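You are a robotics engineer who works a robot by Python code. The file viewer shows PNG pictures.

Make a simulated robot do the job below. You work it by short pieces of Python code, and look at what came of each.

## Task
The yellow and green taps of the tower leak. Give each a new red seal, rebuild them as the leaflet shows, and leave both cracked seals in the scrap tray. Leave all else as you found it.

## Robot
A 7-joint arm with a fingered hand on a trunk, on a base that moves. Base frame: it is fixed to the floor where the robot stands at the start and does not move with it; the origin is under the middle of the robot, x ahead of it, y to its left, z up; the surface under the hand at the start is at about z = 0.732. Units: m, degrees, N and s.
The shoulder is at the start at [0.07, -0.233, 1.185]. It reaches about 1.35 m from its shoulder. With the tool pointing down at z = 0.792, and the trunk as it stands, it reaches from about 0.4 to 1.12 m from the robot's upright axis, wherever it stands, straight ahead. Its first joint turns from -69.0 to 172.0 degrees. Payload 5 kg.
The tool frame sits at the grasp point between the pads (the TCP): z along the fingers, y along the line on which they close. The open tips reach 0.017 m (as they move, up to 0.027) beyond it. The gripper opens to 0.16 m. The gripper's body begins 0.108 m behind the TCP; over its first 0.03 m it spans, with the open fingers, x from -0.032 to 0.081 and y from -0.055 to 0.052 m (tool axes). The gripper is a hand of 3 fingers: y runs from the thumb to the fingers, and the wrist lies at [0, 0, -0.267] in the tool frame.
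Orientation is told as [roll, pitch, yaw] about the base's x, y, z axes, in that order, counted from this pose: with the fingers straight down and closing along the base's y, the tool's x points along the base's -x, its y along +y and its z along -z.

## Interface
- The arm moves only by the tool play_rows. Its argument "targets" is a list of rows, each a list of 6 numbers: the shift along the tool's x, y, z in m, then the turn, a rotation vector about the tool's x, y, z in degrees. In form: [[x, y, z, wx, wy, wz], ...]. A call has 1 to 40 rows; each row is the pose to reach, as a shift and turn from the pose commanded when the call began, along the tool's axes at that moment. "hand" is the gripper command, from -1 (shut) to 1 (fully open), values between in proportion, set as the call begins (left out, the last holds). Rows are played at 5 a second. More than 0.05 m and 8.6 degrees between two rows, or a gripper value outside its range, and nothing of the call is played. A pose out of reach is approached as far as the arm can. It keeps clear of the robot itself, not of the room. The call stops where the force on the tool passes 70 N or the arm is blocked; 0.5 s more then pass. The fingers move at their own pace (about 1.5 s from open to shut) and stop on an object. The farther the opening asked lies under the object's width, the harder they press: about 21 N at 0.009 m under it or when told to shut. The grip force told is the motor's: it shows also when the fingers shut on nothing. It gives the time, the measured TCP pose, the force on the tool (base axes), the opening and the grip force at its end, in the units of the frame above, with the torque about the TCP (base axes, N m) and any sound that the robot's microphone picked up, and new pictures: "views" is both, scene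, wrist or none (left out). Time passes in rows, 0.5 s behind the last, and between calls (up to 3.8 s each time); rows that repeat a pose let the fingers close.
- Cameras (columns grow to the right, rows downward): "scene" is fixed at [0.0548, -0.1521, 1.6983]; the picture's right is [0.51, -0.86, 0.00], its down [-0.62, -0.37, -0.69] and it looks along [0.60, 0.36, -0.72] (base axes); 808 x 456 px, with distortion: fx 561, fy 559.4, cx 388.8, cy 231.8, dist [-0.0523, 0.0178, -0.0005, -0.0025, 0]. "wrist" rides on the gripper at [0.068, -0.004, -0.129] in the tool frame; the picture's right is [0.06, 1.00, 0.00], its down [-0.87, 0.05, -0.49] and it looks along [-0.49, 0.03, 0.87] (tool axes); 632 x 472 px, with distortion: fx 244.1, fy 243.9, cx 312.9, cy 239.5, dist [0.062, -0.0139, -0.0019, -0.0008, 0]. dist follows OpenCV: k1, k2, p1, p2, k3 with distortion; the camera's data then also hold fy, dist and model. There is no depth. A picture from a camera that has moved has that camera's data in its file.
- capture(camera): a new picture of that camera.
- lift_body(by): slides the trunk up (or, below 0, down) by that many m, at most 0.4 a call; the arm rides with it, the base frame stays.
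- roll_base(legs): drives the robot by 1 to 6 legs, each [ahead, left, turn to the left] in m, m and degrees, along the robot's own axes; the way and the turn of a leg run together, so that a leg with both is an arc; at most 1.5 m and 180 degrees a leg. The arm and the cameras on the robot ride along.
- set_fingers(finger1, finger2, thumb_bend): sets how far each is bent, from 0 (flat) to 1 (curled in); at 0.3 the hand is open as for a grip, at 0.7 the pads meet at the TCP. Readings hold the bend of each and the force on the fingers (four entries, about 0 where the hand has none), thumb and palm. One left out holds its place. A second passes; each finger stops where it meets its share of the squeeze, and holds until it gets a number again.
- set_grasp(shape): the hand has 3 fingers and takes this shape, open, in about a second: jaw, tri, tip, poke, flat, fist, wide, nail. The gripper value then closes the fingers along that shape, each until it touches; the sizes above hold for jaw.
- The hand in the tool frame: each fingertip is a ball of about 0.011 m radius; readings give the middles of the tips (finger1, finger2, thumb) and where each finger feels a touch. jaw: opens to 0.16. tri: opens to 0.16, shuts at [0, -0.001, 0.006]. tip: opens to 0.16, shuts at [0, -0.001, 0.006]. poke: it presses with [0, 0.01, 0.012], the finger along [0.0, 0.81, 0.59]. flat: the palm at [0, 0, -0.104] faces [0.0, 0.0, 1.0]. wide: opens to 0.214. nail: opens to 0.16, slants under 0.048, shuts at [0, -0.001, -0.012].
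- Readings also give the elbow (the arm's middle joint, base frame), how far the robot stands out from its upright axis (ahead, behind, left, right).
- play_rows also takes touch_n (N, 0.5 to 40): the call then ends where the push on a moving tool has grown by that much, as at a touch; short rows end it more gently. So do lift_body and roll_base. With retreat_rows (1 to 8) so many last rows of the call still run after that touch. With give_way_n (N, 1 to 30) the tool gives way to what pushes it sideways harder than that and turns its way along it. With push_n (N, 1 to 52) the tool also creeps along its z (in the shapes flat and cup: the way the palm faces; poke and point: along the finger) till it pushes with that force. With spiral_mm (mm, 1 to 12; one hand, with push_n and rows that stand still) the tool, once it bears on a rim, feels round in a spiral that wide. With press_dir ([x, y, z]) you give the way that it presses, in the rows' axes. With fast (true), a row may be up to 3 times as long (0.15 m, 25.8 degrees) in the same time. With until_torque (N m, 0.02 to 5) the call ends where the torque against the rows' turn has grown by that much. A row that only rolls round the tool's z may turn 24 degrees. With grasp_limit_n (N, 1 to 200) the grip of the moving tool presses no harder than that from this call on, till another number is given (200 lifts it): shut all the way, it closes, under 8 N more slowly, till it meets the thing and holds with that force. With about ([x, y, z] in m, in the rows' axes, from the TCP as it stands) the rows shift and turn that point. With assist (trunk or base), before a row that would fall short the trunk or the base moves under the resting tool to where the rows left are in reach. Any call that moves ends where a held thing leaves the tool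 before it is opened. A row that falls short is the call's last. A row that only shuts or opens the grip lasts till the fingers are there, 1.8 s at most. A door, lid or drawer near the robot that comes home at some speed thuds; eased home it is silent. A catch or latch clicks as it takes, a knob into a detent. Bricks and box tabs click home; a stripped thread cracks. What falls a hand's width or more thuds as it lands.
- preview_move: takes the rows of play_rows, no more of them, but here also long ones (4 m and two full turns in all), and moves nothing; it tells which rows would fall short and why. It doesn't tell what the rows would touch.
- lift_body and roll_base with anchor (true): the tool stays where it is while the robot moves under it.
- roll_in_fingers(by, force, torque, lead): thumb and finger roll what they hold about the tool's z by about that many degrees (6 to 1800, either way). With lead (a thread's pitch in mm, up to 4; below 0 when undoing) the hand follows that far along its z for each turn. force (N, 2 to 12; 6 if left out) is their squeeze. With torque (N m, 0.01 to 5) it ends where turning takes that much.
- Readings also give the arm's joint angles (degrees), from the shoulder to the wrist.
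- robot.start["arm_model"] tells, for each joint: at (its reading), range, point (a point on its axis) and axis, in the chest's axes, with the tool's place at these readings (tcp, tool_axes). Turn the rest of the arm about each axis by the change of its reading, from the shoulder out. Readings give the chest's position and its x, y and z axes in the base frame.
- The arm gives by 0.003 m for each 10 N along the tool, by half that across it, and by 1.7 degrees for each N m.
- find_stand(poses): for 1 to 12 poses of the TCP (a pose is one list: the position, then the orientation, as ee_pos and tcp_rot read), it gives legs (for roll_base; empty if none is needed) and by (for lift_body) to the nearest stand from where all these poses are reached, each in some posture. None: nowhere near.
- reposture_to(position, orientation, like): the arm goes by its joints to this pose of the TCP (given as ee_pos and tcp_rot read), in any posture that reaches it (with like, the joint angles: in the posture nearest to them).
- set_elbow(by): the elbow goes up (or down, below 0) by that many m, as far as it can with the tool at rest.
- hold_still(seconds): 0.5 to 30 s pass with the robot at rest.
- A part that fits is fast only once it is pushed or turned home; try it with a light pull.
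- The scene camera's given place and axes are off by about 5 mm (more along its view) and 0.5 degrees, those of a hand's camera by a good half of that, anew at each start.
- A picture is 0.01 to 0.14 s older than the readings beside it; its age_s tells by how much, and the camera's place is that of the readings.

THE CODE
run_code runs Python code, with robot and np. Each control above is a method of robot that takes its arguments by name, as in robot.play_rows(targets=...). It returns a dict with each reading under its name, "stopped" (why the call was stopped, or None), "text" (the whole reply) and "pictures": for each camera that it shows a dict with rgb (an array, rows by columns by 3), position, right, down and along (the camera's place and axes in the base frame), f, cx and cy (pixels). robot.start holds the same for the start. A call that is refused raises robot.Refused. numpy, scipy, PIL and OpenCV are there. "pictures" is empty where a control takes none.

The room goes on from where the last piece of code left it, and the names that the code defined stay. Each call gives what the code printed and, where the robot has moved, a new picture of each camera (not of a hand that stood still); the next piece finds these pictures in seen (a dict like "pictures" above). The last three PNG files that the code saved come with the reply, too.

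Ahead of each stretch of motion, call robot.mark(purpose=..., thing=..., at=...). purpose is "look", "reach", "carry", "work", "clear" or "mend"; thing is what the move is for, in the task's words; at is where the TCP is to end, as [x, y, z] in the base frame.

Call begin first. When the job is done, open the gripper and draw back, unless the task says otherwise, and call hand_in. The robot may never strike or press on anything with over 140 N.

Request:
begin()

```text
The code runs in /workdir/runs/start0.
time: 0.0
ee_pos: [0.5587, 0.2972, 1.2229]
tcp_rot: [0.0, 0.0, 0.0]
contact_force: [0.0, 1.2, -0.2]
torque: [0.0, -0.02, 0.01]
gripper_width: 0.16
finger_force: 0.1
shape: jaw
bend: [0.3, 0.3, 0.3]
finger forces: [0.0, 0.0, 0.1, 0.0, 0.0, 0.1]
fingertips: [[0.0157, 0.0899, 0.0071], [-0.0148, 0.0898, 0.0058], [0.0003, -0.0919, 0.0048]]
joint angles: [133.8, -6.3, -92.4, 87.8, -83.7, 43.5, 95.7]
elbow: [0.471, -0.1339, 1.5669]
trunk travel left (down, up): [-0.575, 0.365]
robot x, y, heading: [-0.0001, -0.0013, -0.0]
stands out: [0.616, 0.28, 0.4, 0.31]
chest position: [0.006, 0.0, 1.1848]
chest axes: [[1.0, 0.0, -0.0039], [0.0, 1.0, 0.0004], [0.0039, -0.0004, 1.0]]
at 0 s; pictures: scene, wrist
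```

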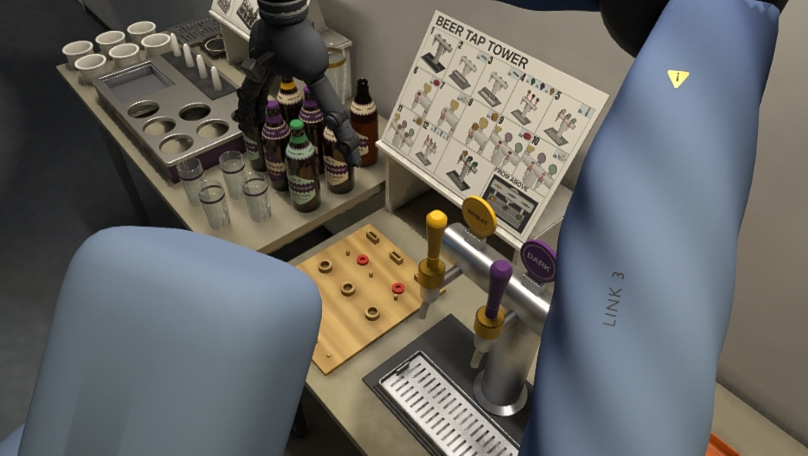

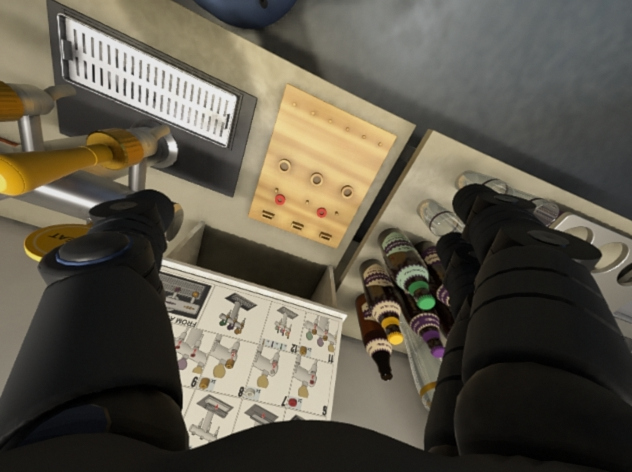

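```python
import cv2, json
from PIL import Image
print(robot.start.keys())
for k,v in robot.start.items():
    if k not in('pictures','text'): print(k, v)
for c,p in robot.start['pictures'].items():
    print(c,{k:v for k,v in p.items() if k!='rgb'})
def save(img,name,box=None,s=1):
    if box: img=img[box[1]:box[3],box[0]:box[2]]
    if s!=1: img=cv2.resize(img,None,fx=s,fy=s,interpolation=cv2.INTER_CUBIC)
    Image.fromarray(np.ascontiguousarray(img)).save(name)
S0=robot.start['pictures']['scene']; W0=robot.start['pictures']['wrist']
save(S0['rgb'],'a.png',(370,0,620,250),5)
save(W0['rgb'][::-1,::-1],'b.png',(270,20,490,230),5)
save(S0['rgb'],'c.png',(280,190,580,456),4)
```

```text
dict_keys(['stopped', 'text', 'time', 'ee_pos', 'tcp_rot', 'contact_force', 'torque', 'gripper_width', 'finger_force', 'shape', 'bend', 'finger forces', 'fingertips', 'joint angles', 'elbow', 'trunk travel left (down, up)', 'robot x, y, heading', 'stands out', 'chest position', 'chest axes', 'pictures', 'arm_model'])
stopped None
time 0.0
ee_pos [0.5587, 0.2972, 1.2229]
tcp_rot [0.0, 0.0, 0.0]
contact_force [0.0, 1.2, -0.2]
torque [0.0, -0.02, 0.01]
gripper_width 0.16
finger_force 0.1
shape jaw
bend [0.3, 0.3, 0.3]
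finger forces [0.0, 0.0, 0.1, 0.0, 0.0, 0.1]
fingertips [[0.0157, 0.0899, 0.0071], [-0.0148, 0.0898, 0.0058], [0.0003, -0.0919, 0.0048]]
joint angles [133.8, -6.3, -92.4, 87.8, -83.7, 43.5, 95.7]
elbow [0.471, -0.1339, 1.5669]
trunk travel left (down, up) [-0.575, 0.365]
robot x, y, heading [-0.0001, -0.0013, -0.0]
stands out [0.616, 0.28, 0.4, 0.31]
chest position [0.006, 0.0, 1.1848]
chest axes [[1.0, 0.0, -0.0039], [0.0, 1.0, 0.0004], [0.0039, -0.0004, 1.0]]
arm_model {'at': [133.77, -6.34, -92.42, 87.77, -83.68, 43.55, 95.65], 'range': [[-66.0, 170.0], [-23.0, 147.0], [-147.0, 147.0], [2.0, 144.0], [-84.0, 84.0], [-115.0, 115.0], [-172.0, 172.0]], 'point': [[0.0654, -0.1448, 0.0009], [0.0654, -0.2327, 0.0009], [0.1859, -0.214, 0.1172], [0.4651, -0.1331, 0.3845], [0.4827, 0.2923, 0.3765], [0.5477, 0.2987, 0.3086], [0.5481, 0.2987, 0.2536]], 'axis': [[0.0, -1.0, 0.0004], [0.6945, -0.0003, -0.7195], [0.7151, 0.1107, 0.6902], [-0.6973, 0.0422, 0.7156], [0.7165, 0.072, 0.6939], [-0.0989, 0.9951, -0.0012], [0.0069, -0.0005, -1.0]], 'slides': [False, False, False, False, False, False, False], 'tcp': [0.5496, 0.2986, 0.0419], 'tool_axes': [[-1.0, -0.0004, -0.0069], [-0.0004, 1.0, -0.0005], [0.0069, -0.0005, -1.0]]}
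scene {'position': array([ 0.0548, -0.1521,  1.6983]), 'right': array([ 0.5125, -0.8587,  0.    ]), 'down': array([-0.6183, -0.3691, -0.6939]), 'along': array([ 0.5958,  0.3557, -0.7201]), 'f': 561.0, 'cx': 388.8, 'cy': 231.8, 'fy': 559.4, 'dist': array([-0.0523,  0.0178, -0.0005, -0.0025,  0.    ]), 'model': 'radial', 'age_s': 0.036}
wrist {'position': array([0.491 , 0.2934, 1.3494]), 'right': array([-6.180e-02,  9.981e-01,  1.000e-04]), 'down': array([0.8691, 0.0538, 0.4917]), 'along': array([ 0.4907,  0.0304, -0.8708]), 'f': 244.1, 'cx': 312.9, 'cy': 239.5, 'fy': 243.9, 'dist': array([ 0.062 , -0.0139, -0.0019, -0.0008,  0.    ]), 'model': 'radial', 'age_s': 0.035}
at 0 s; pictures: a.png, b.png, c.png
```

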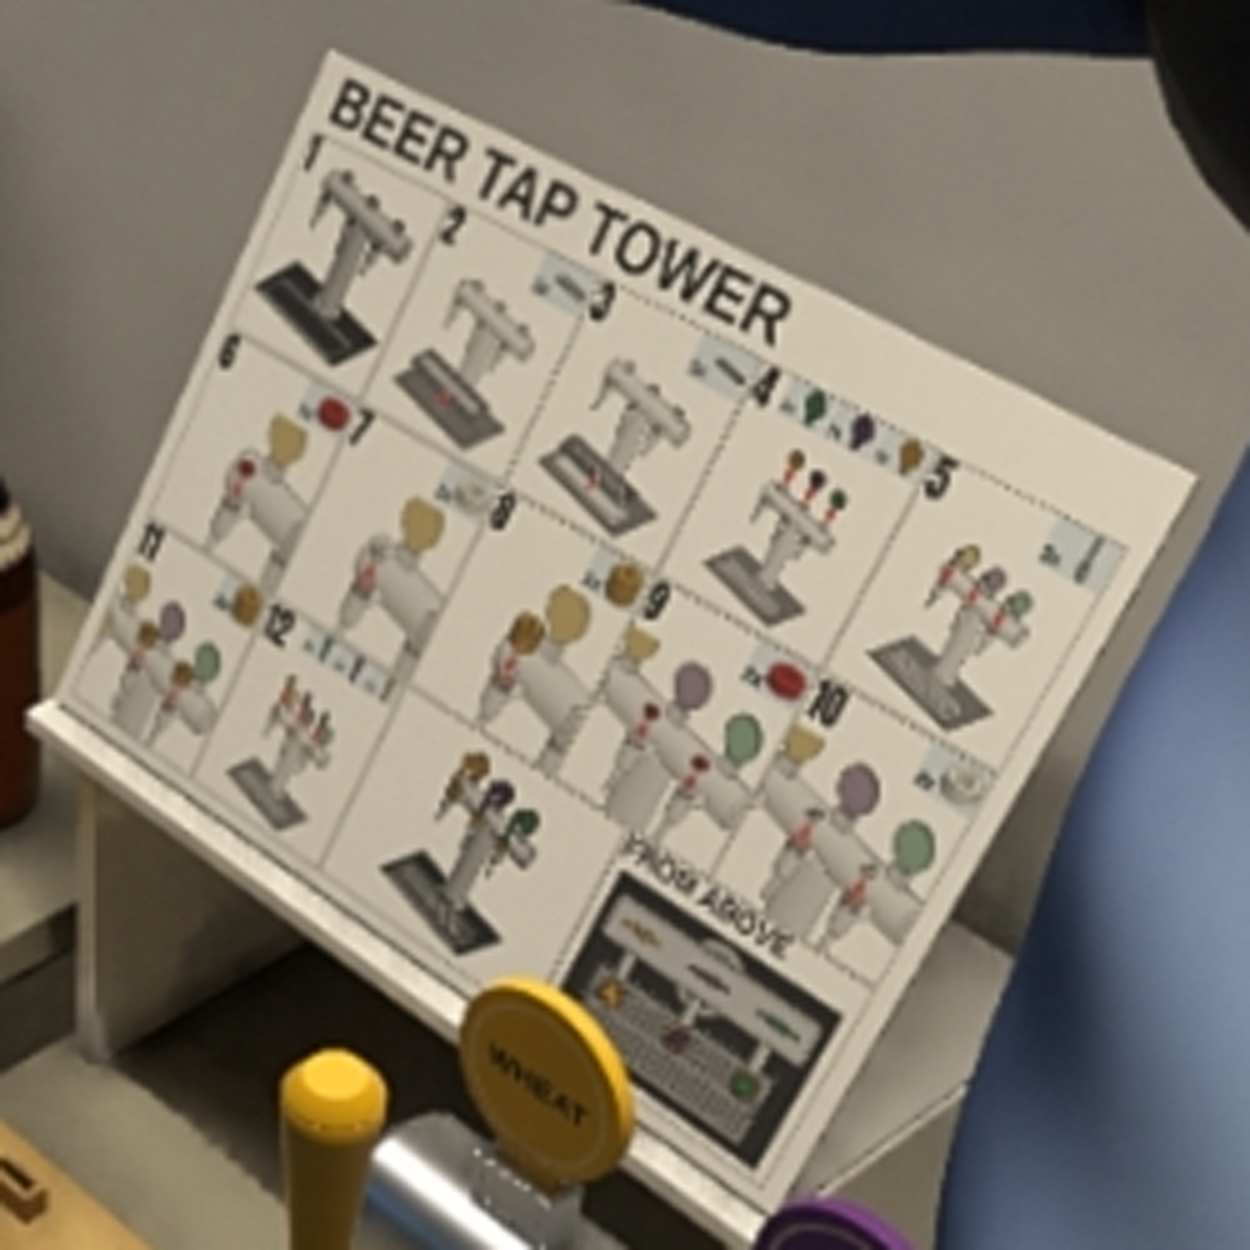

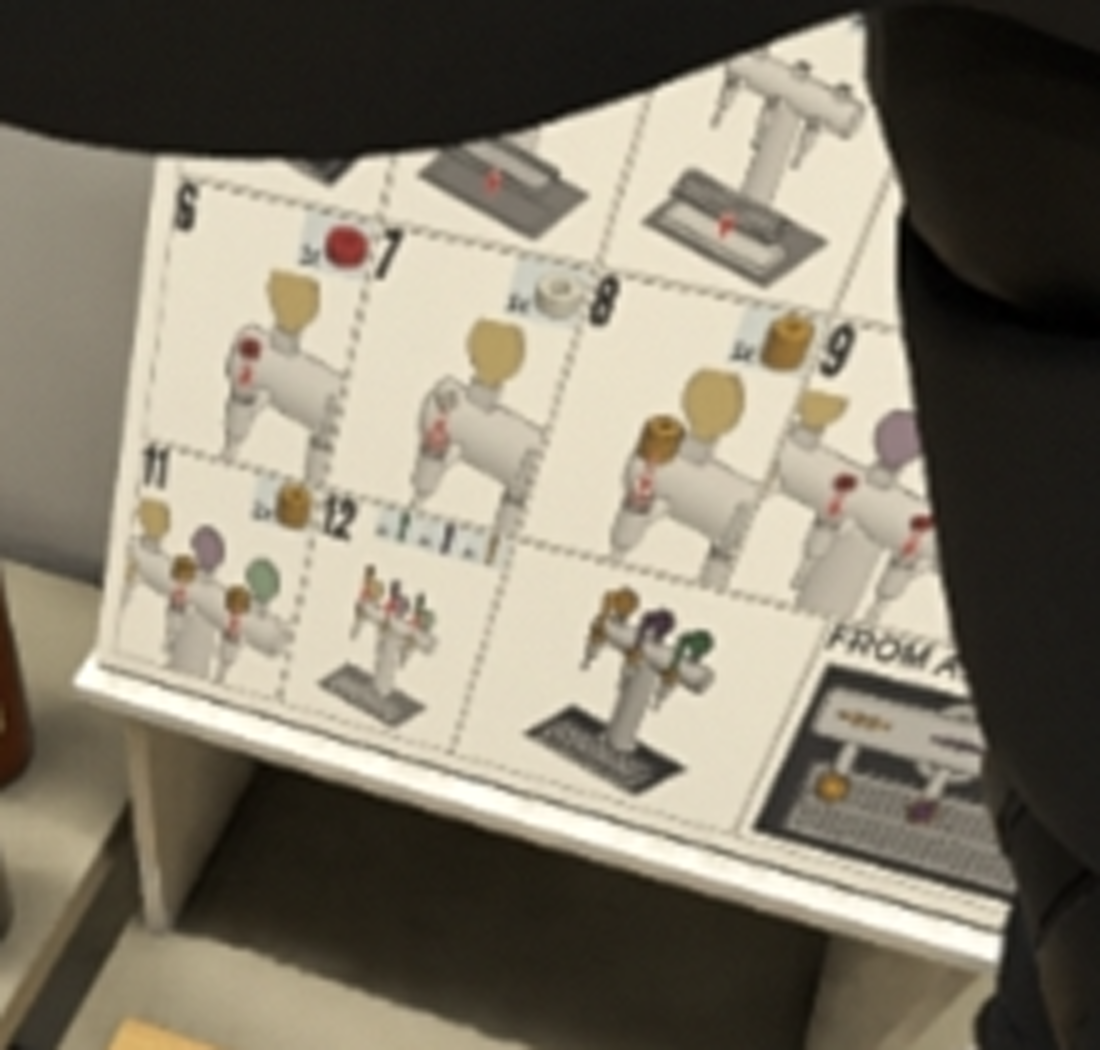

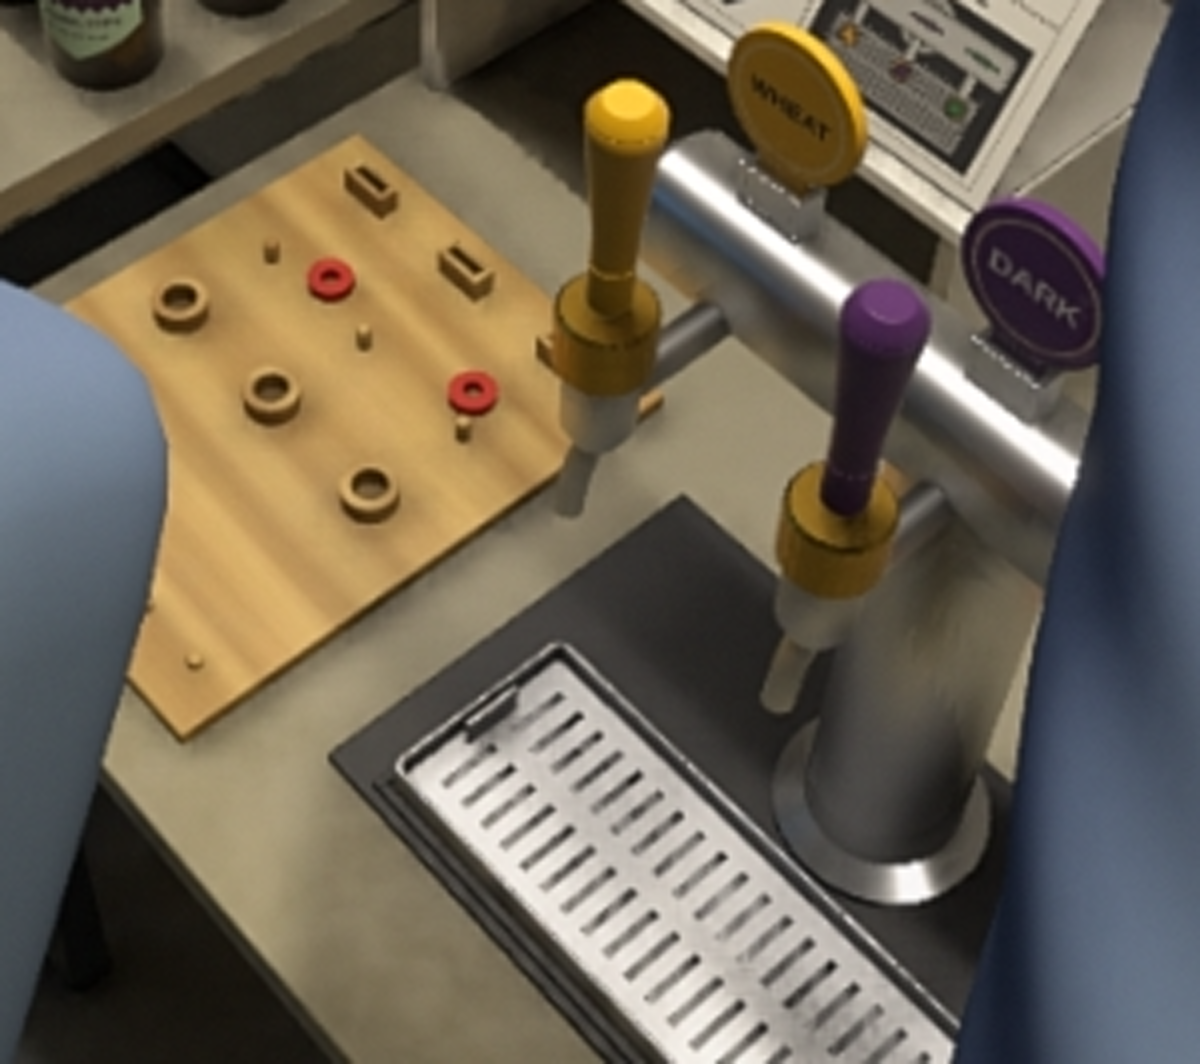

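```python
from scipy.spatial.transform import Rotation as Rot
np.set_printoptions(precision=4,suppress=True,linewidth=160)
def Kof(p): return np.array([[p['f'],0,p['cx']],[0,p['fy'],p['cy']],[0,0,1.]])
def Rof(p): return np.array([p['right'],p['down'],p['along']],float)
def ray(p,u,v):
    n=cv2.undistortPointsIter(np.array([[[u,v]]],float),Kof(p),np.array(p['dist'],float),None,None,(cv2.TERM_CRITERIA_COUNT|cv2.TERM_CRITERIA_EPS,100,1e-9))[0,0]
    d=Rof(p).T@np.array([n[0],n[1],1.]); return np.array(p['position'],float),d/np.linalg.norm(d)
def onz(p,u,v,z):
    o,d=ray(p,u,v); return o+d*(z-o[2])/d[2]
def proj(p,X):
    X=np.atleast_2d(np.array(X,float)); c=(X-np.array(p['position']))@Rof(p).T
    uv,_=cv2.projectPoints(c,np.zeros(3),np.zeros(3),Kof(p),np.array(p['dist'],float)); return uv[:,0,:]
def tri(*obs):
    A=np.zeros((3,3));b=np.zeros(3);rs=[]
    for p,u,v in obs:
        o,d=ray(p,u,v);M=np.eye(3)-np.outer(d,d);A+=M;b+=M@o;rs.append((o,M))
    X=np.linalg.solve(A,b); return X,[round(float(np.linalg.norm(M@(X-o))),4) for o,M in rs]
def zoom(img,name,box,s,step=10):
    x0,y0,x1,y1=box
    im=cv2.resize(np.ascontiguousarray(img[y0:y1,x0:x1]),None,fx=s,fy=s,interpolation=cv2.INTER_CUBIC)
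    for x in range((x0//step+1)*step,x1,step):
        X=int((x-x0+.5)*s); cv2.line(im,(X,0),(X,8),(0,255,255),1); 
        if (x//step)%2==0 or s*step>=45: cv2.putText(im,str(x),(X-14,22),0,0.42,(0,255,255),1)
    for y in range((y0//step+1)*step,y1,step):
        Y=int((y-y0+.5)*s); cv2.line(im,(0,Y),(8,Y),(0,255,255),1); 
        if (y//step)%2==0 or s*step>=45: cv2.putText(im,str(y),(10,Y+4),0,0.42,(0,255,255),1)
    Image.fromarray(im).save(name)
zoom(W0['rgb'],'a.png',(230,70,430,270),6)
zoom(W0['rgb'],'b.png',(0,0,270,290),4)
zoom(S0['rgb'],'c.png',(400,185,570,375),6)
```

```text
at 0 s; pictures: a.png, b.png, c.png
```

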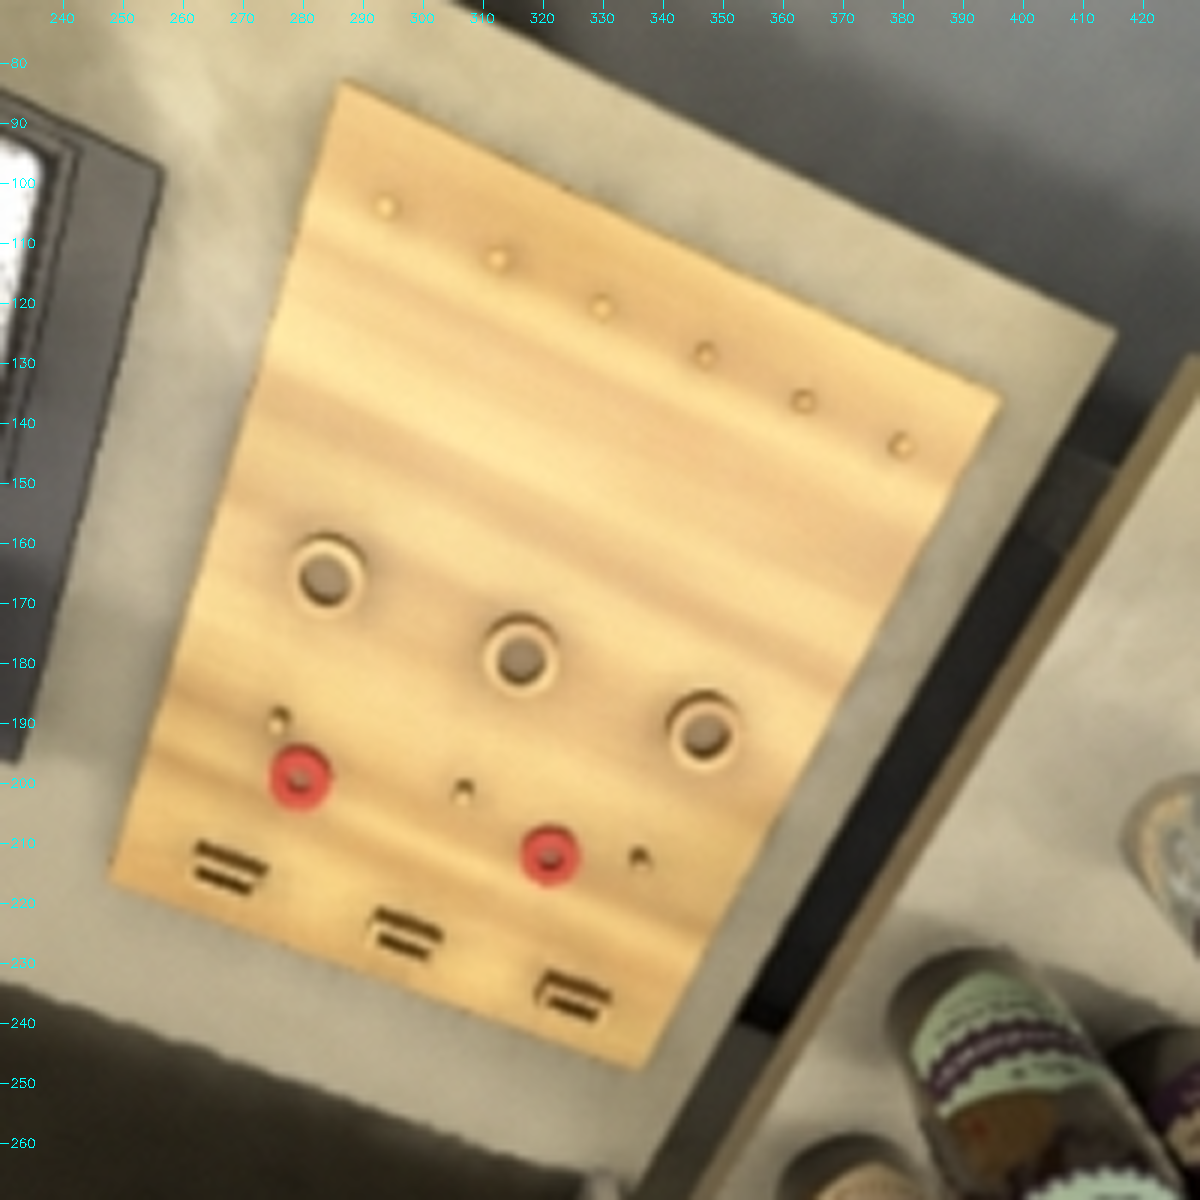

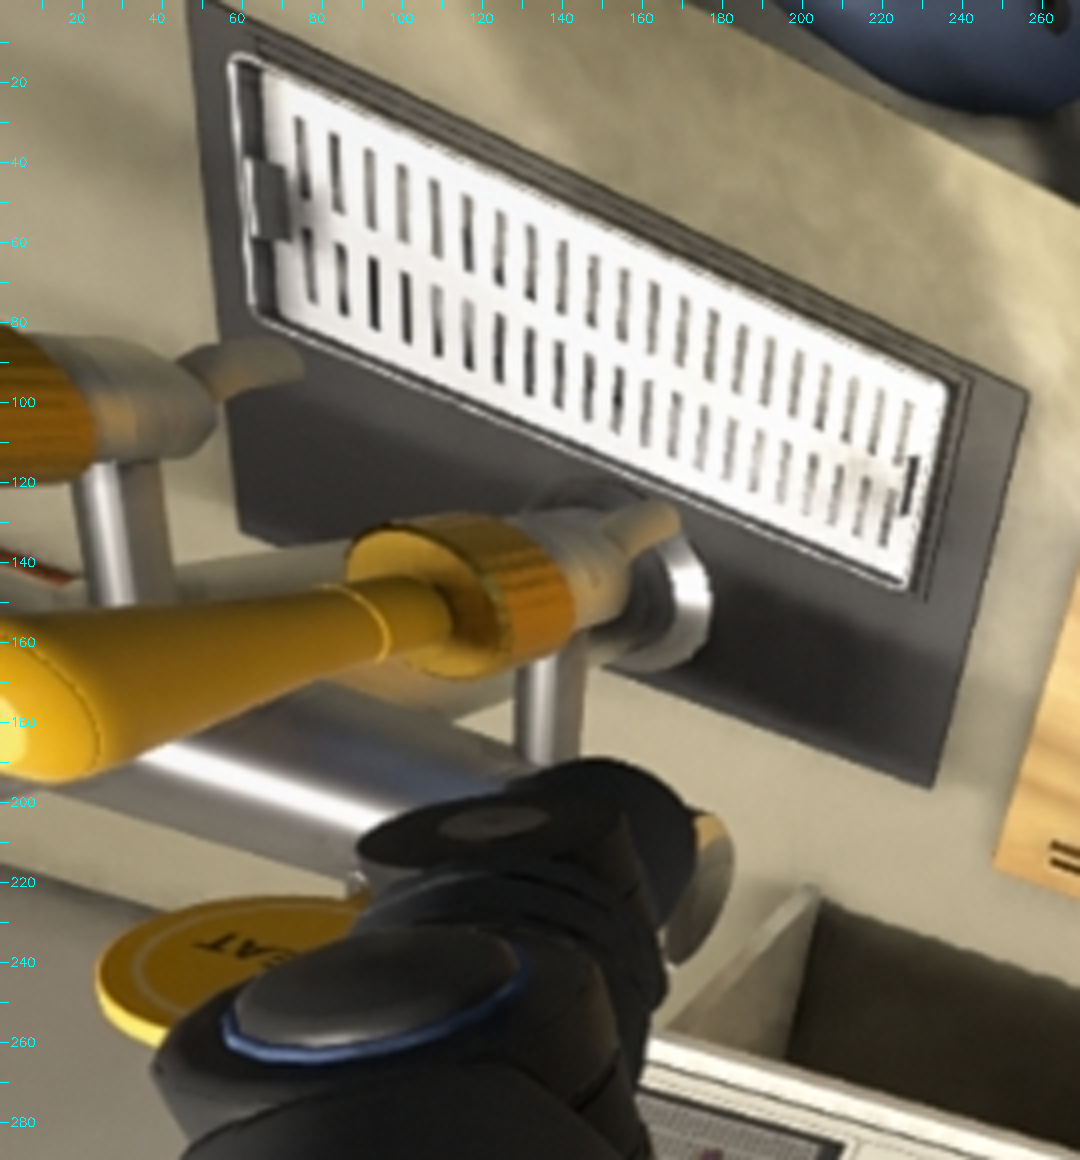

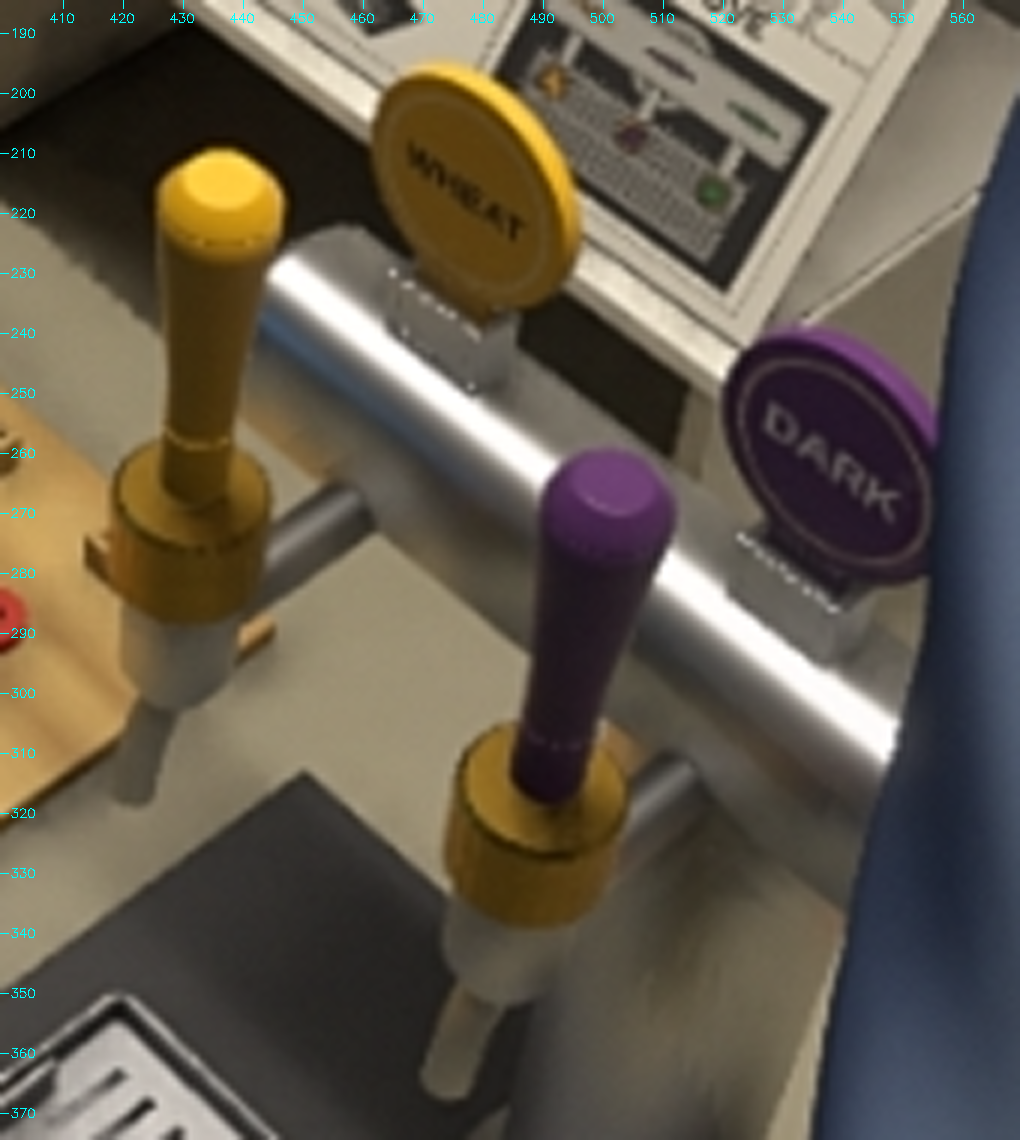

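```python
def T(n,s,w): 
    X,r=tri((S0,*s),(W0,*w)); print(n,X,r); return X
T('sealA',(362.3,259.3),(321.2,212.2))
T('sealB',(397.8,287.6),(279.5,199.2))
T('ring1',(324.8,265.0),(346.8,191.7))
T('ring2',(347.6,288.0),(316.3,179.2))
T('ring3',(372.0,312.2),(284,165.3))
T('boardc',(325.7,374.2),(286.5,83))
T('boardc2',(369.3,223.3),(336,247.8))
T('boardc3',(445,289.5),(247.5,216))
T('basec',(450.2,313),(233,196))
T('basec2',(362,379),(257,97.5))
T('yhandle top',(436.5,214.5),(-2,181))
T('ybonnet top',(431.3,266.5),(106,150))
T('yhandle ring',(432.3,255.5),(88,156))
T('yspout',(422,315.5),(165,128))
T('pspout',(474,364),(70,90))
T('badge',(478.5,217),(60,243))
for n,u,v in [('ptop',501,265),]: print(n,onz(S0,u,v,1.18))
print(onz(S0,715,445,0.74), onz(W0,10,141,0.75))
```

```text
sealA [0.7519 0.3333 0.729 ] [0.0016, 0.0016]
sealB [0.7199 0.2203 0.7331] [0.0019, 0.0019]
ring1 [0.6895 0.3944 0.734 ] [0.0007, 0.0007]
ring2 [0.6614 0.3133 0.7339] [0.0011, 0.0011]
ring3 [0.6317 0.2321 0.7374] [0.001, 0.001]
boardc [0.4666 0.2361 0.7257] [0.0001, 0.0001]
boardc2 [0.8691 0.388  0.7177] [0.0023, 0.0023]
boardc3 [0.7761 0.1315 0.7247] [0.0035, 0.0035]
basec [0.725  0.095  0.7204] [0.0007, 0.0007]
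basec2 [0.4967 0.1716 0.7205] [0.0003, 0.0003]
yhandle top [0.5591 0.0721 1.1657] [0.0017, 0.0017]
ybonnet top [0.5557 0.0718 1.059 ] [0.0012, 0.0012]
yhandle ring [0.5569 0.0718 1.0836] [0.0019, 0.0019]
yspout [0.5444 0.0767 0.9421] [0.0001, 0.0001]
pspout [ 0.5065 -0.0359  0.9427] [0.0015, 0.0015]
badge [0.6394 0.0378 1.1142] [0.0048, 0.0048]
ptop [ 0.5053 -0.0423  1.18  ]
[ 0.6929 -0.4441  0.74  ] [ 0.6246 -0.3603  0.75  ]
at 0 s; pictures: none, as the robot has not moved
```

```python
def cap(c,n=1):
    ps=[robot.capture(camera=c) for i in range(n)]
    ps=[p['pictures'][c] if 'pictures' in p else p for p in ps]
    q=dict(ps[0]); q['rgb']=np.clip(np.mean([p['rgb'].astype(float) for p in ps],0)+.5,0,255).astype(np.uint8); return q
Sa=cap('scene',6); Wa=cap('wrist',6)
src=np.float32([[436,9.5],[609,95],[521,241],[381,141]])
H=cv2.getPerspectiveTransform(src,np.float32([[0,0],[1600,0],[1600,1200],[0,1200]]))
im=cv2.warpPerspective(Sa['rgb'],H,(1600,1200),flags=cv2.INTER_LANCZOS4)
bl=cv2.GaussianBlur(im,(0,0),7); im=cv2.addWeighted(im,1.8,bl,-0.8,0)
save(im,'a.png')
im=cv2.resize(np.ascontiguousarray(Wa['rgb'][::-1,::-1][50:180,295:440]),None,fx=9,fy=9,interpolation=cv2.INTER_LANCZOS4)
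bl=cv2.GaussianBlur(im,(0,0),8); im=cv2.addWeighted(im,1.8,bl,-0.8,0)
save(im,'b.png')
```

```text
at 0 s; pictures: a.png, b.png
```

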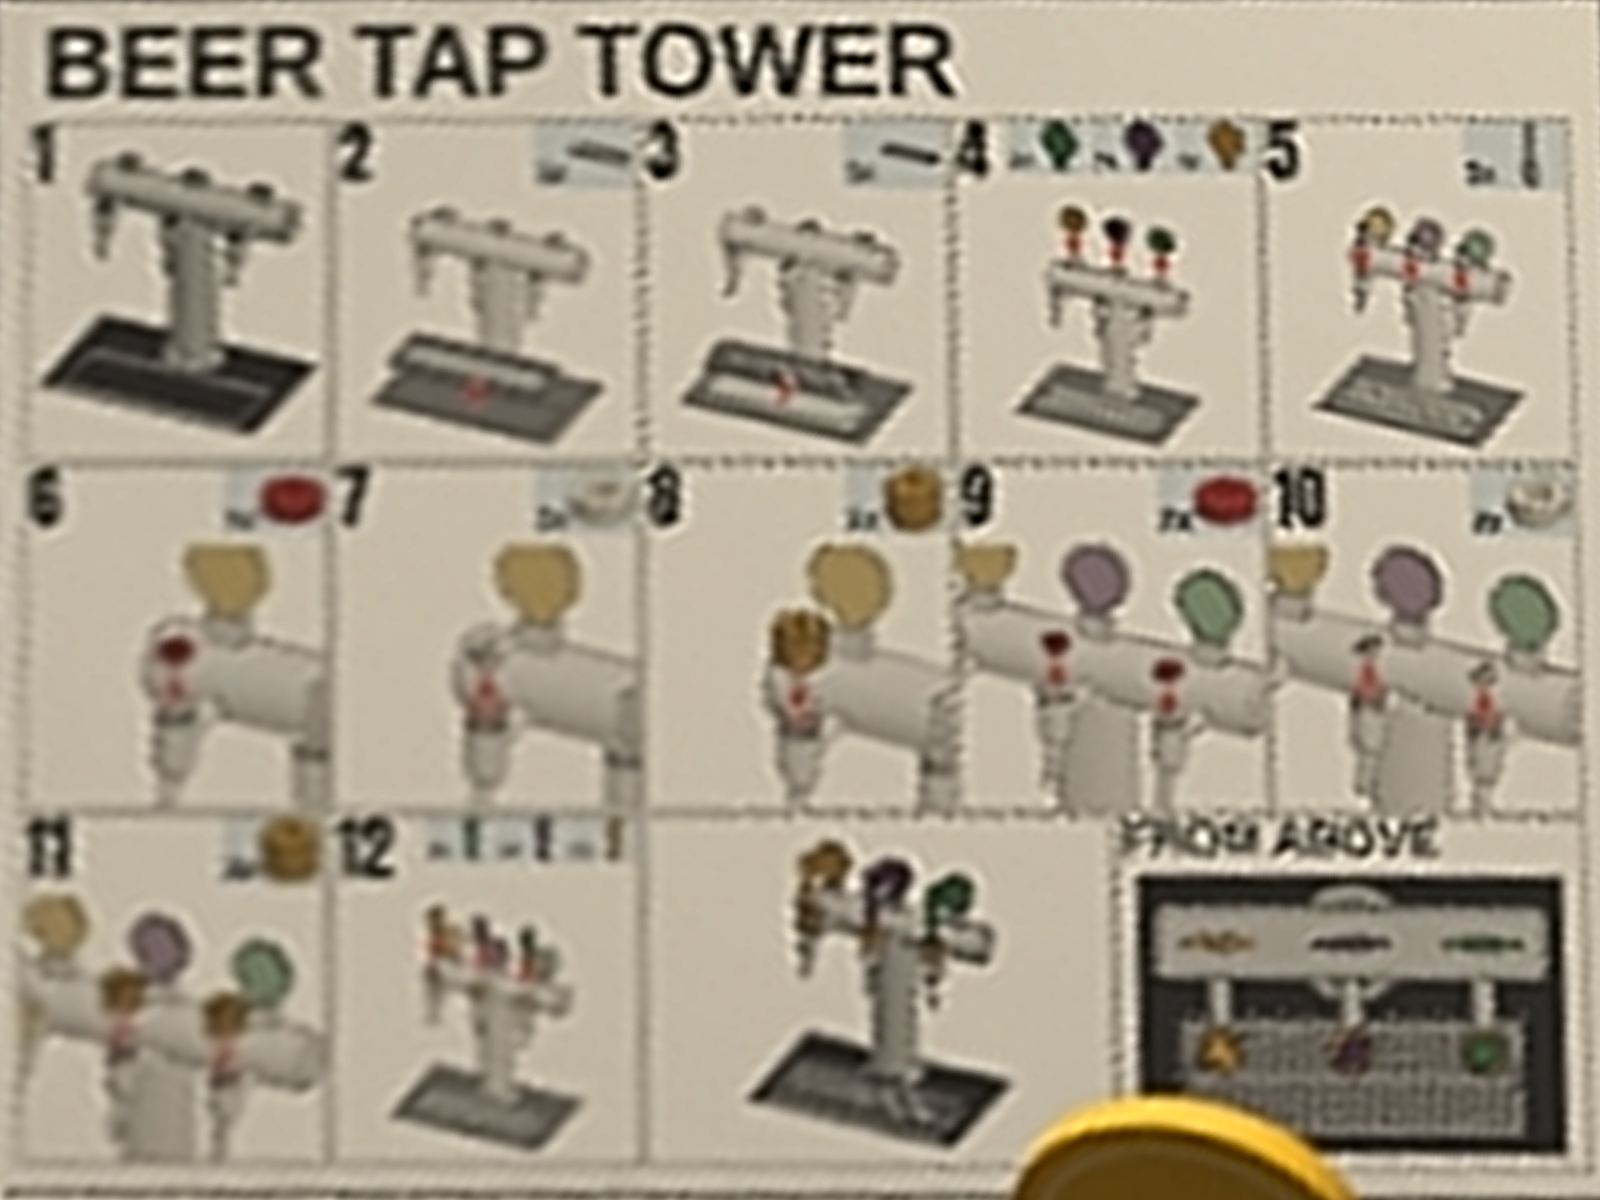

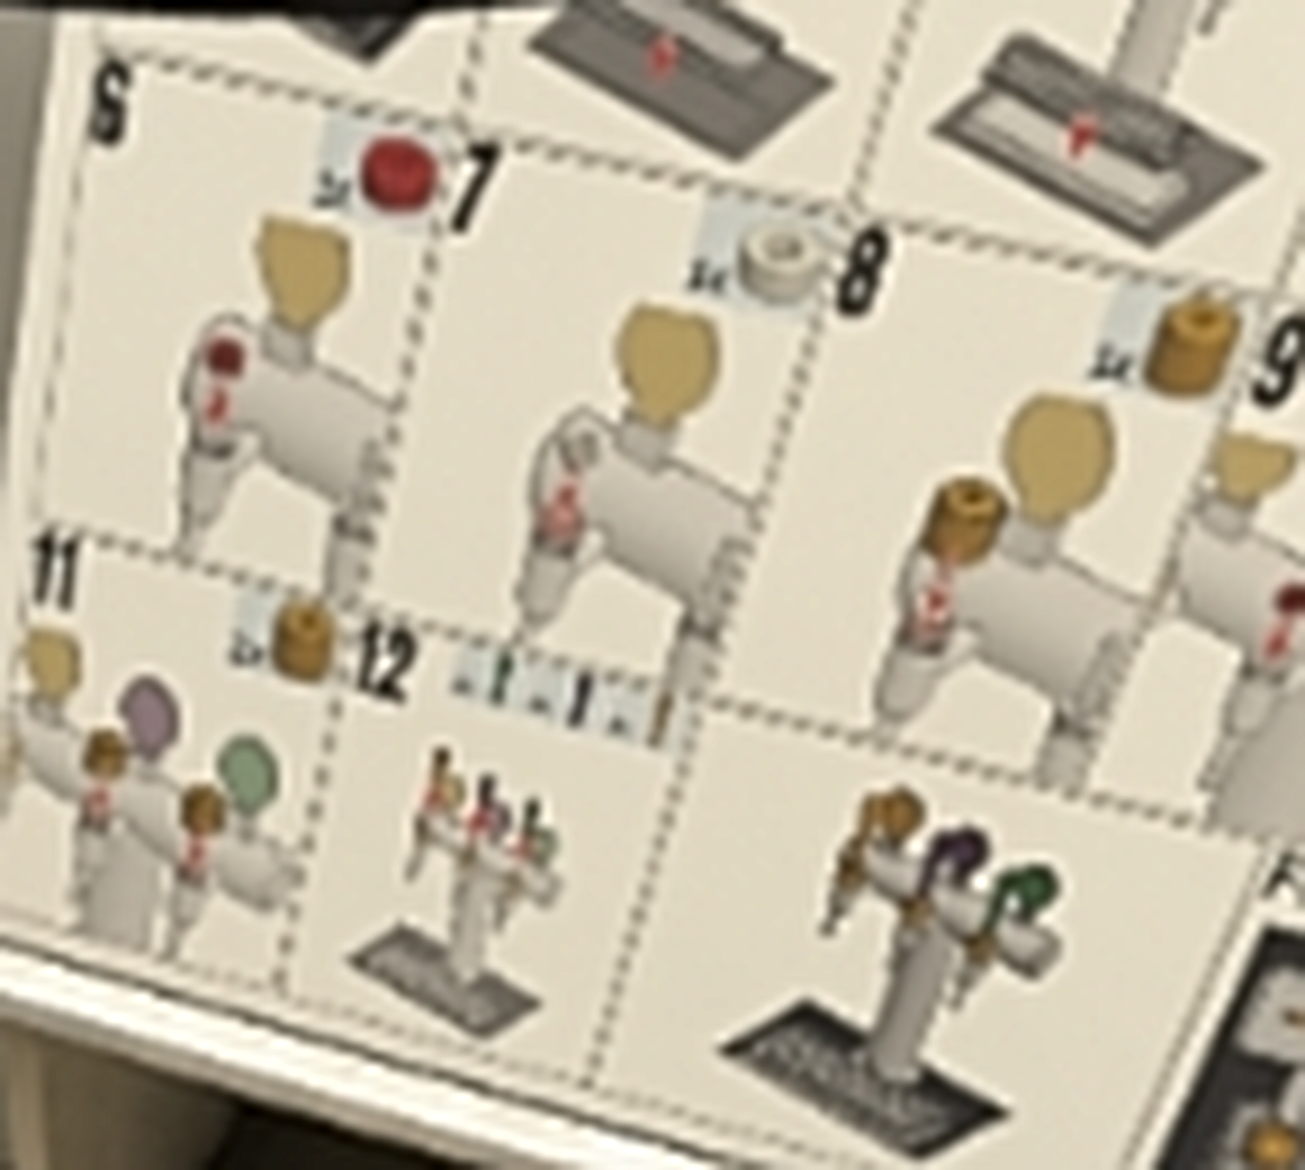

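```python
R0=np.diag([-1.,1,-1])
def Rrpy(r): return Rot.from_euler('xyz',r,degrees=True).as_matrix()@R0
def rpyR(R): return Rot.from_matrix(R@R0).as_euler('xyz',degrees=True)
last=robot.start
def rel(p,R,p0=None,R0_=None):
    if p0 is None: p0=np.array(last['ee_pos']);R0_=Rrpy(last['tcp_rot'])
    return list(R0_.T@(np.array(p)-p0))+list(Rot.from_matrix(R0_.T@R).as_rotvec(degrees=True))
def prev(poses):
    rows=[rel(p,Rrpy([0,0,y])) for p,y in poses]
    r=robot.preview_move(targets=rows); print(r['text']); return r
Y=np.array([0.557,0.072]); G=np.array([0.480,-0.155])
prev([([*Y,1.25],-19),([*Y,1.14],-19),([*Y,1.04],-19),([*Y,1.25],-19),([*G,1.25],-19),([*G,1.04],-19),([*G,1.25],-19),([0.6,-0.42,1.2],-19),([0.6,-0.42,0.78],-19)])
prev([([0.63,0.23,1.0],-19),([0.63,0.23,0.73],-19),([0.5,0.25,0.73],-19),([0.75,0.33,0.73],-19)])
print(robot.find_stand(poses=[[*Y,1.25,0,0,-19],[*Y,1.04,0,0,-19],[*G,1.25,0,0,-19],[*G,1.04,0,0,-19],[0.6,-0.42,0.78,0,0,-19],[0.5,0.25,0.73,0,0,-19],[0.75,0.33,0.73,0,0,-19]]))
zoom(S0['rgb'],'a.png',(200,0,400,200),5)
```

```text
every row is in reach
fingertips at the last pose, as now bent (base frame): [[0.615, -0.329, 0.773], [0.643, -0.339, 0.773], [0.57, -0.506, 0.775]]
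every row is in reach
fingertips at the last pose, as now bent (base frame): [[0.764, 0.421, 0.723], [0.793, 0.411, 0.723], [0.719, 0.244, 0.725]]
{'stopped': None, 'text': 'legs: [[0.0, 0.075, 0.0]]\nby: 0.0', 'legs': [[0.0, 0.075, 0.0]], 'by': 0.0, 'pictures': {}}
at 0 s; pictures: scene, wrist, a.png
```

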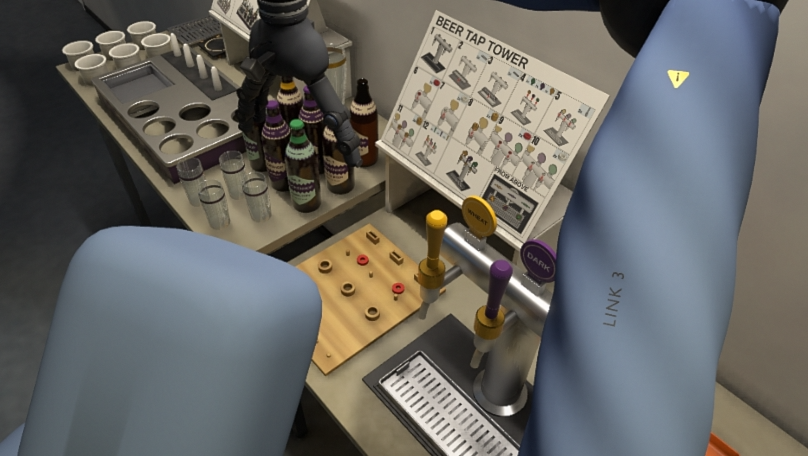

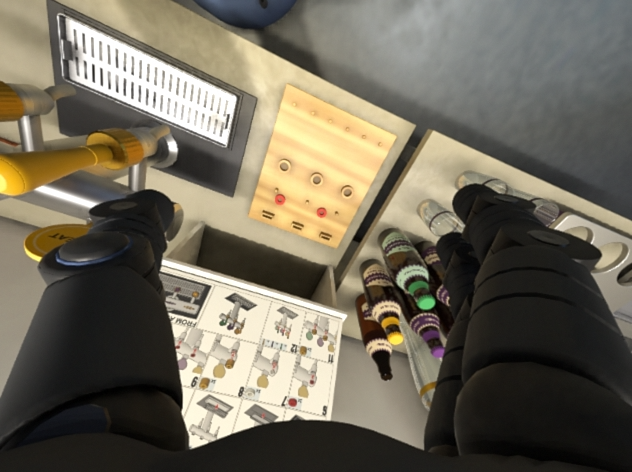

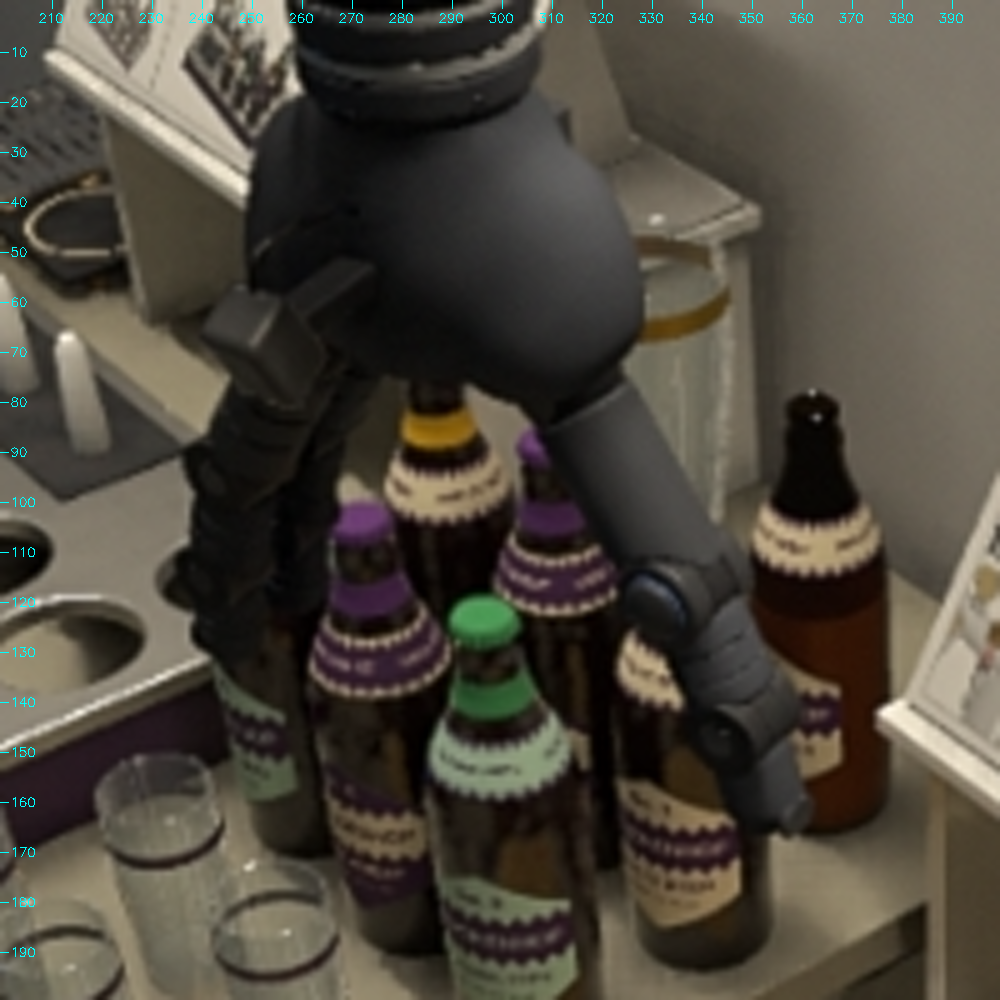

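```python
from scipy.optimize import least_squares
AM=robot.start['arm_model']; q0=np.array(AM['at']); PT=np.array(AM['point']); AX=np.array(AM['axis']); AX/=np.linalg.norm(AX,axis=1)[:,None]
LIM=np.array(AM['range']); TC=np.array(AM['tcp']); TA=np.array(AM['tool_axes']).T
def fk(q):
    R=np.eye(3);t=np.zeros(3);pts=[]
    for i in range(7):
        pts.append(R@PT[i]+t)
        Ri=Rot.from_rotvec(AX[i]*np.radians(q[i]-q0[i])).as_matrix()
        t=t+R@(PT[i]-Ri@PT[i]);R=R@Ri
    return R@TC+t,R@TA,np.array(pts)
def chest(bx,by,h,z): 
    Rc=Rot.from_euler('z',h,degrees=True).as_matrix(); return np.array([bx,by,z])+Rc@[0.006,0,0],Rc
def ik(p,R,ch,qi,q3=None,w=0.0005):
    pc=ch[1].T@(np.array(p)-ch[0]);Rc=ch[1].T@R
    def f(q):
        a,b,_=fk(q); r=[(a-pc)*10,Rot.from_matrix(b@Rc.T).as_rotvec()*3]
        r.append((q-qi)*w*0.1 if q3 is None else [(q[2]-q3)*0.05])
        return np.concatenate(r)
    s=least_squares(f,np.clip(qi,LIM[:,0]+.01,LIM[:,1]-.01),bounds=(LIM[:,0],LIM[:,1]),max_nfev=60)
    return s.x,np.linalg.norm(s.fun[:6]),fk(s.x)[2]@ch[1].T+ch[0]
nv=np.array([0.947,-0.32,0]);bv=np.array([0.32,0.947,0])
P=(Y+G)/2
obst=np.array([[*xy,z] for xy in (Y,P,G) for z in (1.0,1.05,1.1,1.166)]+[[*(xy+0.085*nv[:2]),z] for xy in (Y,P,G) for z in (1.03,1.1,1.145)]+[[*(Y+0.085*nv[:2]+0.05*bv[:2]),1.05],[*(G+0.085*nv[:2]-0.05*bv[:2]),1.05]])
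def segd(a,b,X):
    t=np.clip((X-a)@(b-a)/((b-a)@(b-a)),0,1); return np.linalg.norm(X-(a+t[:,None]*(b-a)),axis=1).min()
def clear(pts): return min(segd(pts[i],pts[j],obst) for i,j in((1,3),(3,4),(4,5)))
def fam(p,yaw,ch):
    q=q0.copy()
    for q3 in range(-130,60,20):
        q,e,pts=ik(p,Rrpy([0,0,yaw]),ch,q,q3)
        if e<0.01 and abs(q[2]-q3)<1: print('  ',np.round(q),'elbow',pts[3].round(2),'clr',round(clear(pts),3))
for name,ch in [('now',chest(0,0,0,1.185)),('left',chest(0.07,0.28,-19,1.185))]:
    for tn,p in [('ring3',[0.63,0.23,0.82]),('sealB',[0.72,0.22,0.73]),('Y',[*Y,1.25]),('G',[*G,1.04]),('Gup',[*G,1.25]),('tray',[0.62,-0.42,0.76])]:
        print(name,tn); fam(p,-19,ch)
print(onz(W0,250,28,0.25),onz(W0,415,124,0.72),onz(W0,300,68,0.72))
```

```text
now ring3
   [ 123.  -12. -130.  102.  -39.   23.  131.] elbow [ 0.54 -0.09  1.46] clr 0.107
   [ 106.   -3. -110.   99.  -67.   13.  120.] elbow [ 0.61 -0.17  1.33] clr 0.085
now sealB
   [ 109.   -9. -130.   88.  -47.   20.  117.] elbow [ 0.6  -0.11  1.34] clr 0.059
   [  95.   -2. -110.   84.  -70.    7.  106.] elbow [ 0.63 -0.18  1.23] clr 0.036
now Y
   [ 164.    8. -130.  112.  -34.   58.  127.] elbow [ 0.25 -0.28  1.72] clr 0.351
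   [ 149.   14. -110.  110.  -65.   52.  116.] elbow [ 0.37 -0.34  1.65] clr 0.351
now G
   [ 150.   34. -130.  141.  -53.   30.  118.] elbow [ 0.33 -0.52  1.59] clr 0.141
   [ 135.   41. -110.  141.  -70.   29.  118.] elbow [ 0.4  -0.57  1.49] clr 0.141
   [-30. 146.  50. 141. -53.  30. 118.] elbow [ 0.33 -0.52  1.59] clr 0.141
now Gup
   [ 169.   32. -130.  128.  -59.   56.  107.] elbow [ 0.19 -0.51  1.66] clr 0.351
   [ 154.   39. -110.  127.  -78.   53.  104.] elbow [ 0.28 -0.56  1.6 ] clr 0.351
now tray
   [ 113.   61. -130.  118.  -68.    1.   72.] elbow [ 0.35 -0.71  1.28] clr 0.205
   [  98.   65. -110.  118.  -78.   -2.   71.] elbow [ 0.34 -0.73  1.21] clr 0.206
   [-55. 127.  30. 119. -54.   4.  75.] elbow [ 0.38 -0.67  1.36] clr 0.203
left ring3
   [ 126.   -5. -130.  119.  -37.   14.  117.] elbow [ 0.52 -0.04  1.5 ] clr 0.129
   [ 108.    6. -110.  117.  -66.    8.  110.] elbow [ 0.56 -0.16  1.35] clr 0.086
left sealB
   [ 112.   -4. -130.  105.  -45.   12.  105.] elbow [ 0.58 -0.07  1.37] clr 0.084
   [  96.    5. -110.  102.  -70.    2.   96.] elbow [ 0.59 -0.16  1.24] clr 0.023
left Y
   [ 165.   19. -130.  120.  -45.   56.   99.] elbow [ 0.16 -0.16  1.7 ] clr 0.351
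   [ 151.   26. -110.  119.  -70.   52.   92.] elbow [ 0.24 -0.25  1.64] clr 0.351
left G
   [ 146.   49. -130.  135.  -70.   28.   78.] elbow [ 0.15 -0.42  1.5 ] clr 0.141
   [ 132.   54. -110.  135.  -84.   27.   78.] elbow [ 0.18 -0.46  1.41] clr 0.141
   [-21. 141.  30. 136. -52.  30.  80.] elbow [ 0.13 -0.34  1.6 ] clr 0.141
   [-34. 131.  50. 135. -70.  28.  78.] elbow [ 0.15 -0.42  1.5 ] clr 0.141
left Gup
   [ 164.   43. -130.  122.  -80.   50.   65.] elbow [ 0.08 -0.35  1.59] clr 0.351
   [-16. 137.  50. 122. -80.  50.  65.] elbow [ 0.08 -0.35  1.59] clr 0.351
left tray
   [ 110.   55. -130.   98.  -66.    9.   41.] elbow [ 0.23 -0.49  1.29] clr 0.199
   [  98.   59. -110.   96.  -76.    3.   37.] elbow [ 0.21 -0.5   1.22] clr 0.204
[0.3054 0.0695 0.25  ] [0.5275 0.5307 0.72  ] [0.4391 0.2635 0.72  ]
at 0 s; pictures: none, as the robot has not moved
```

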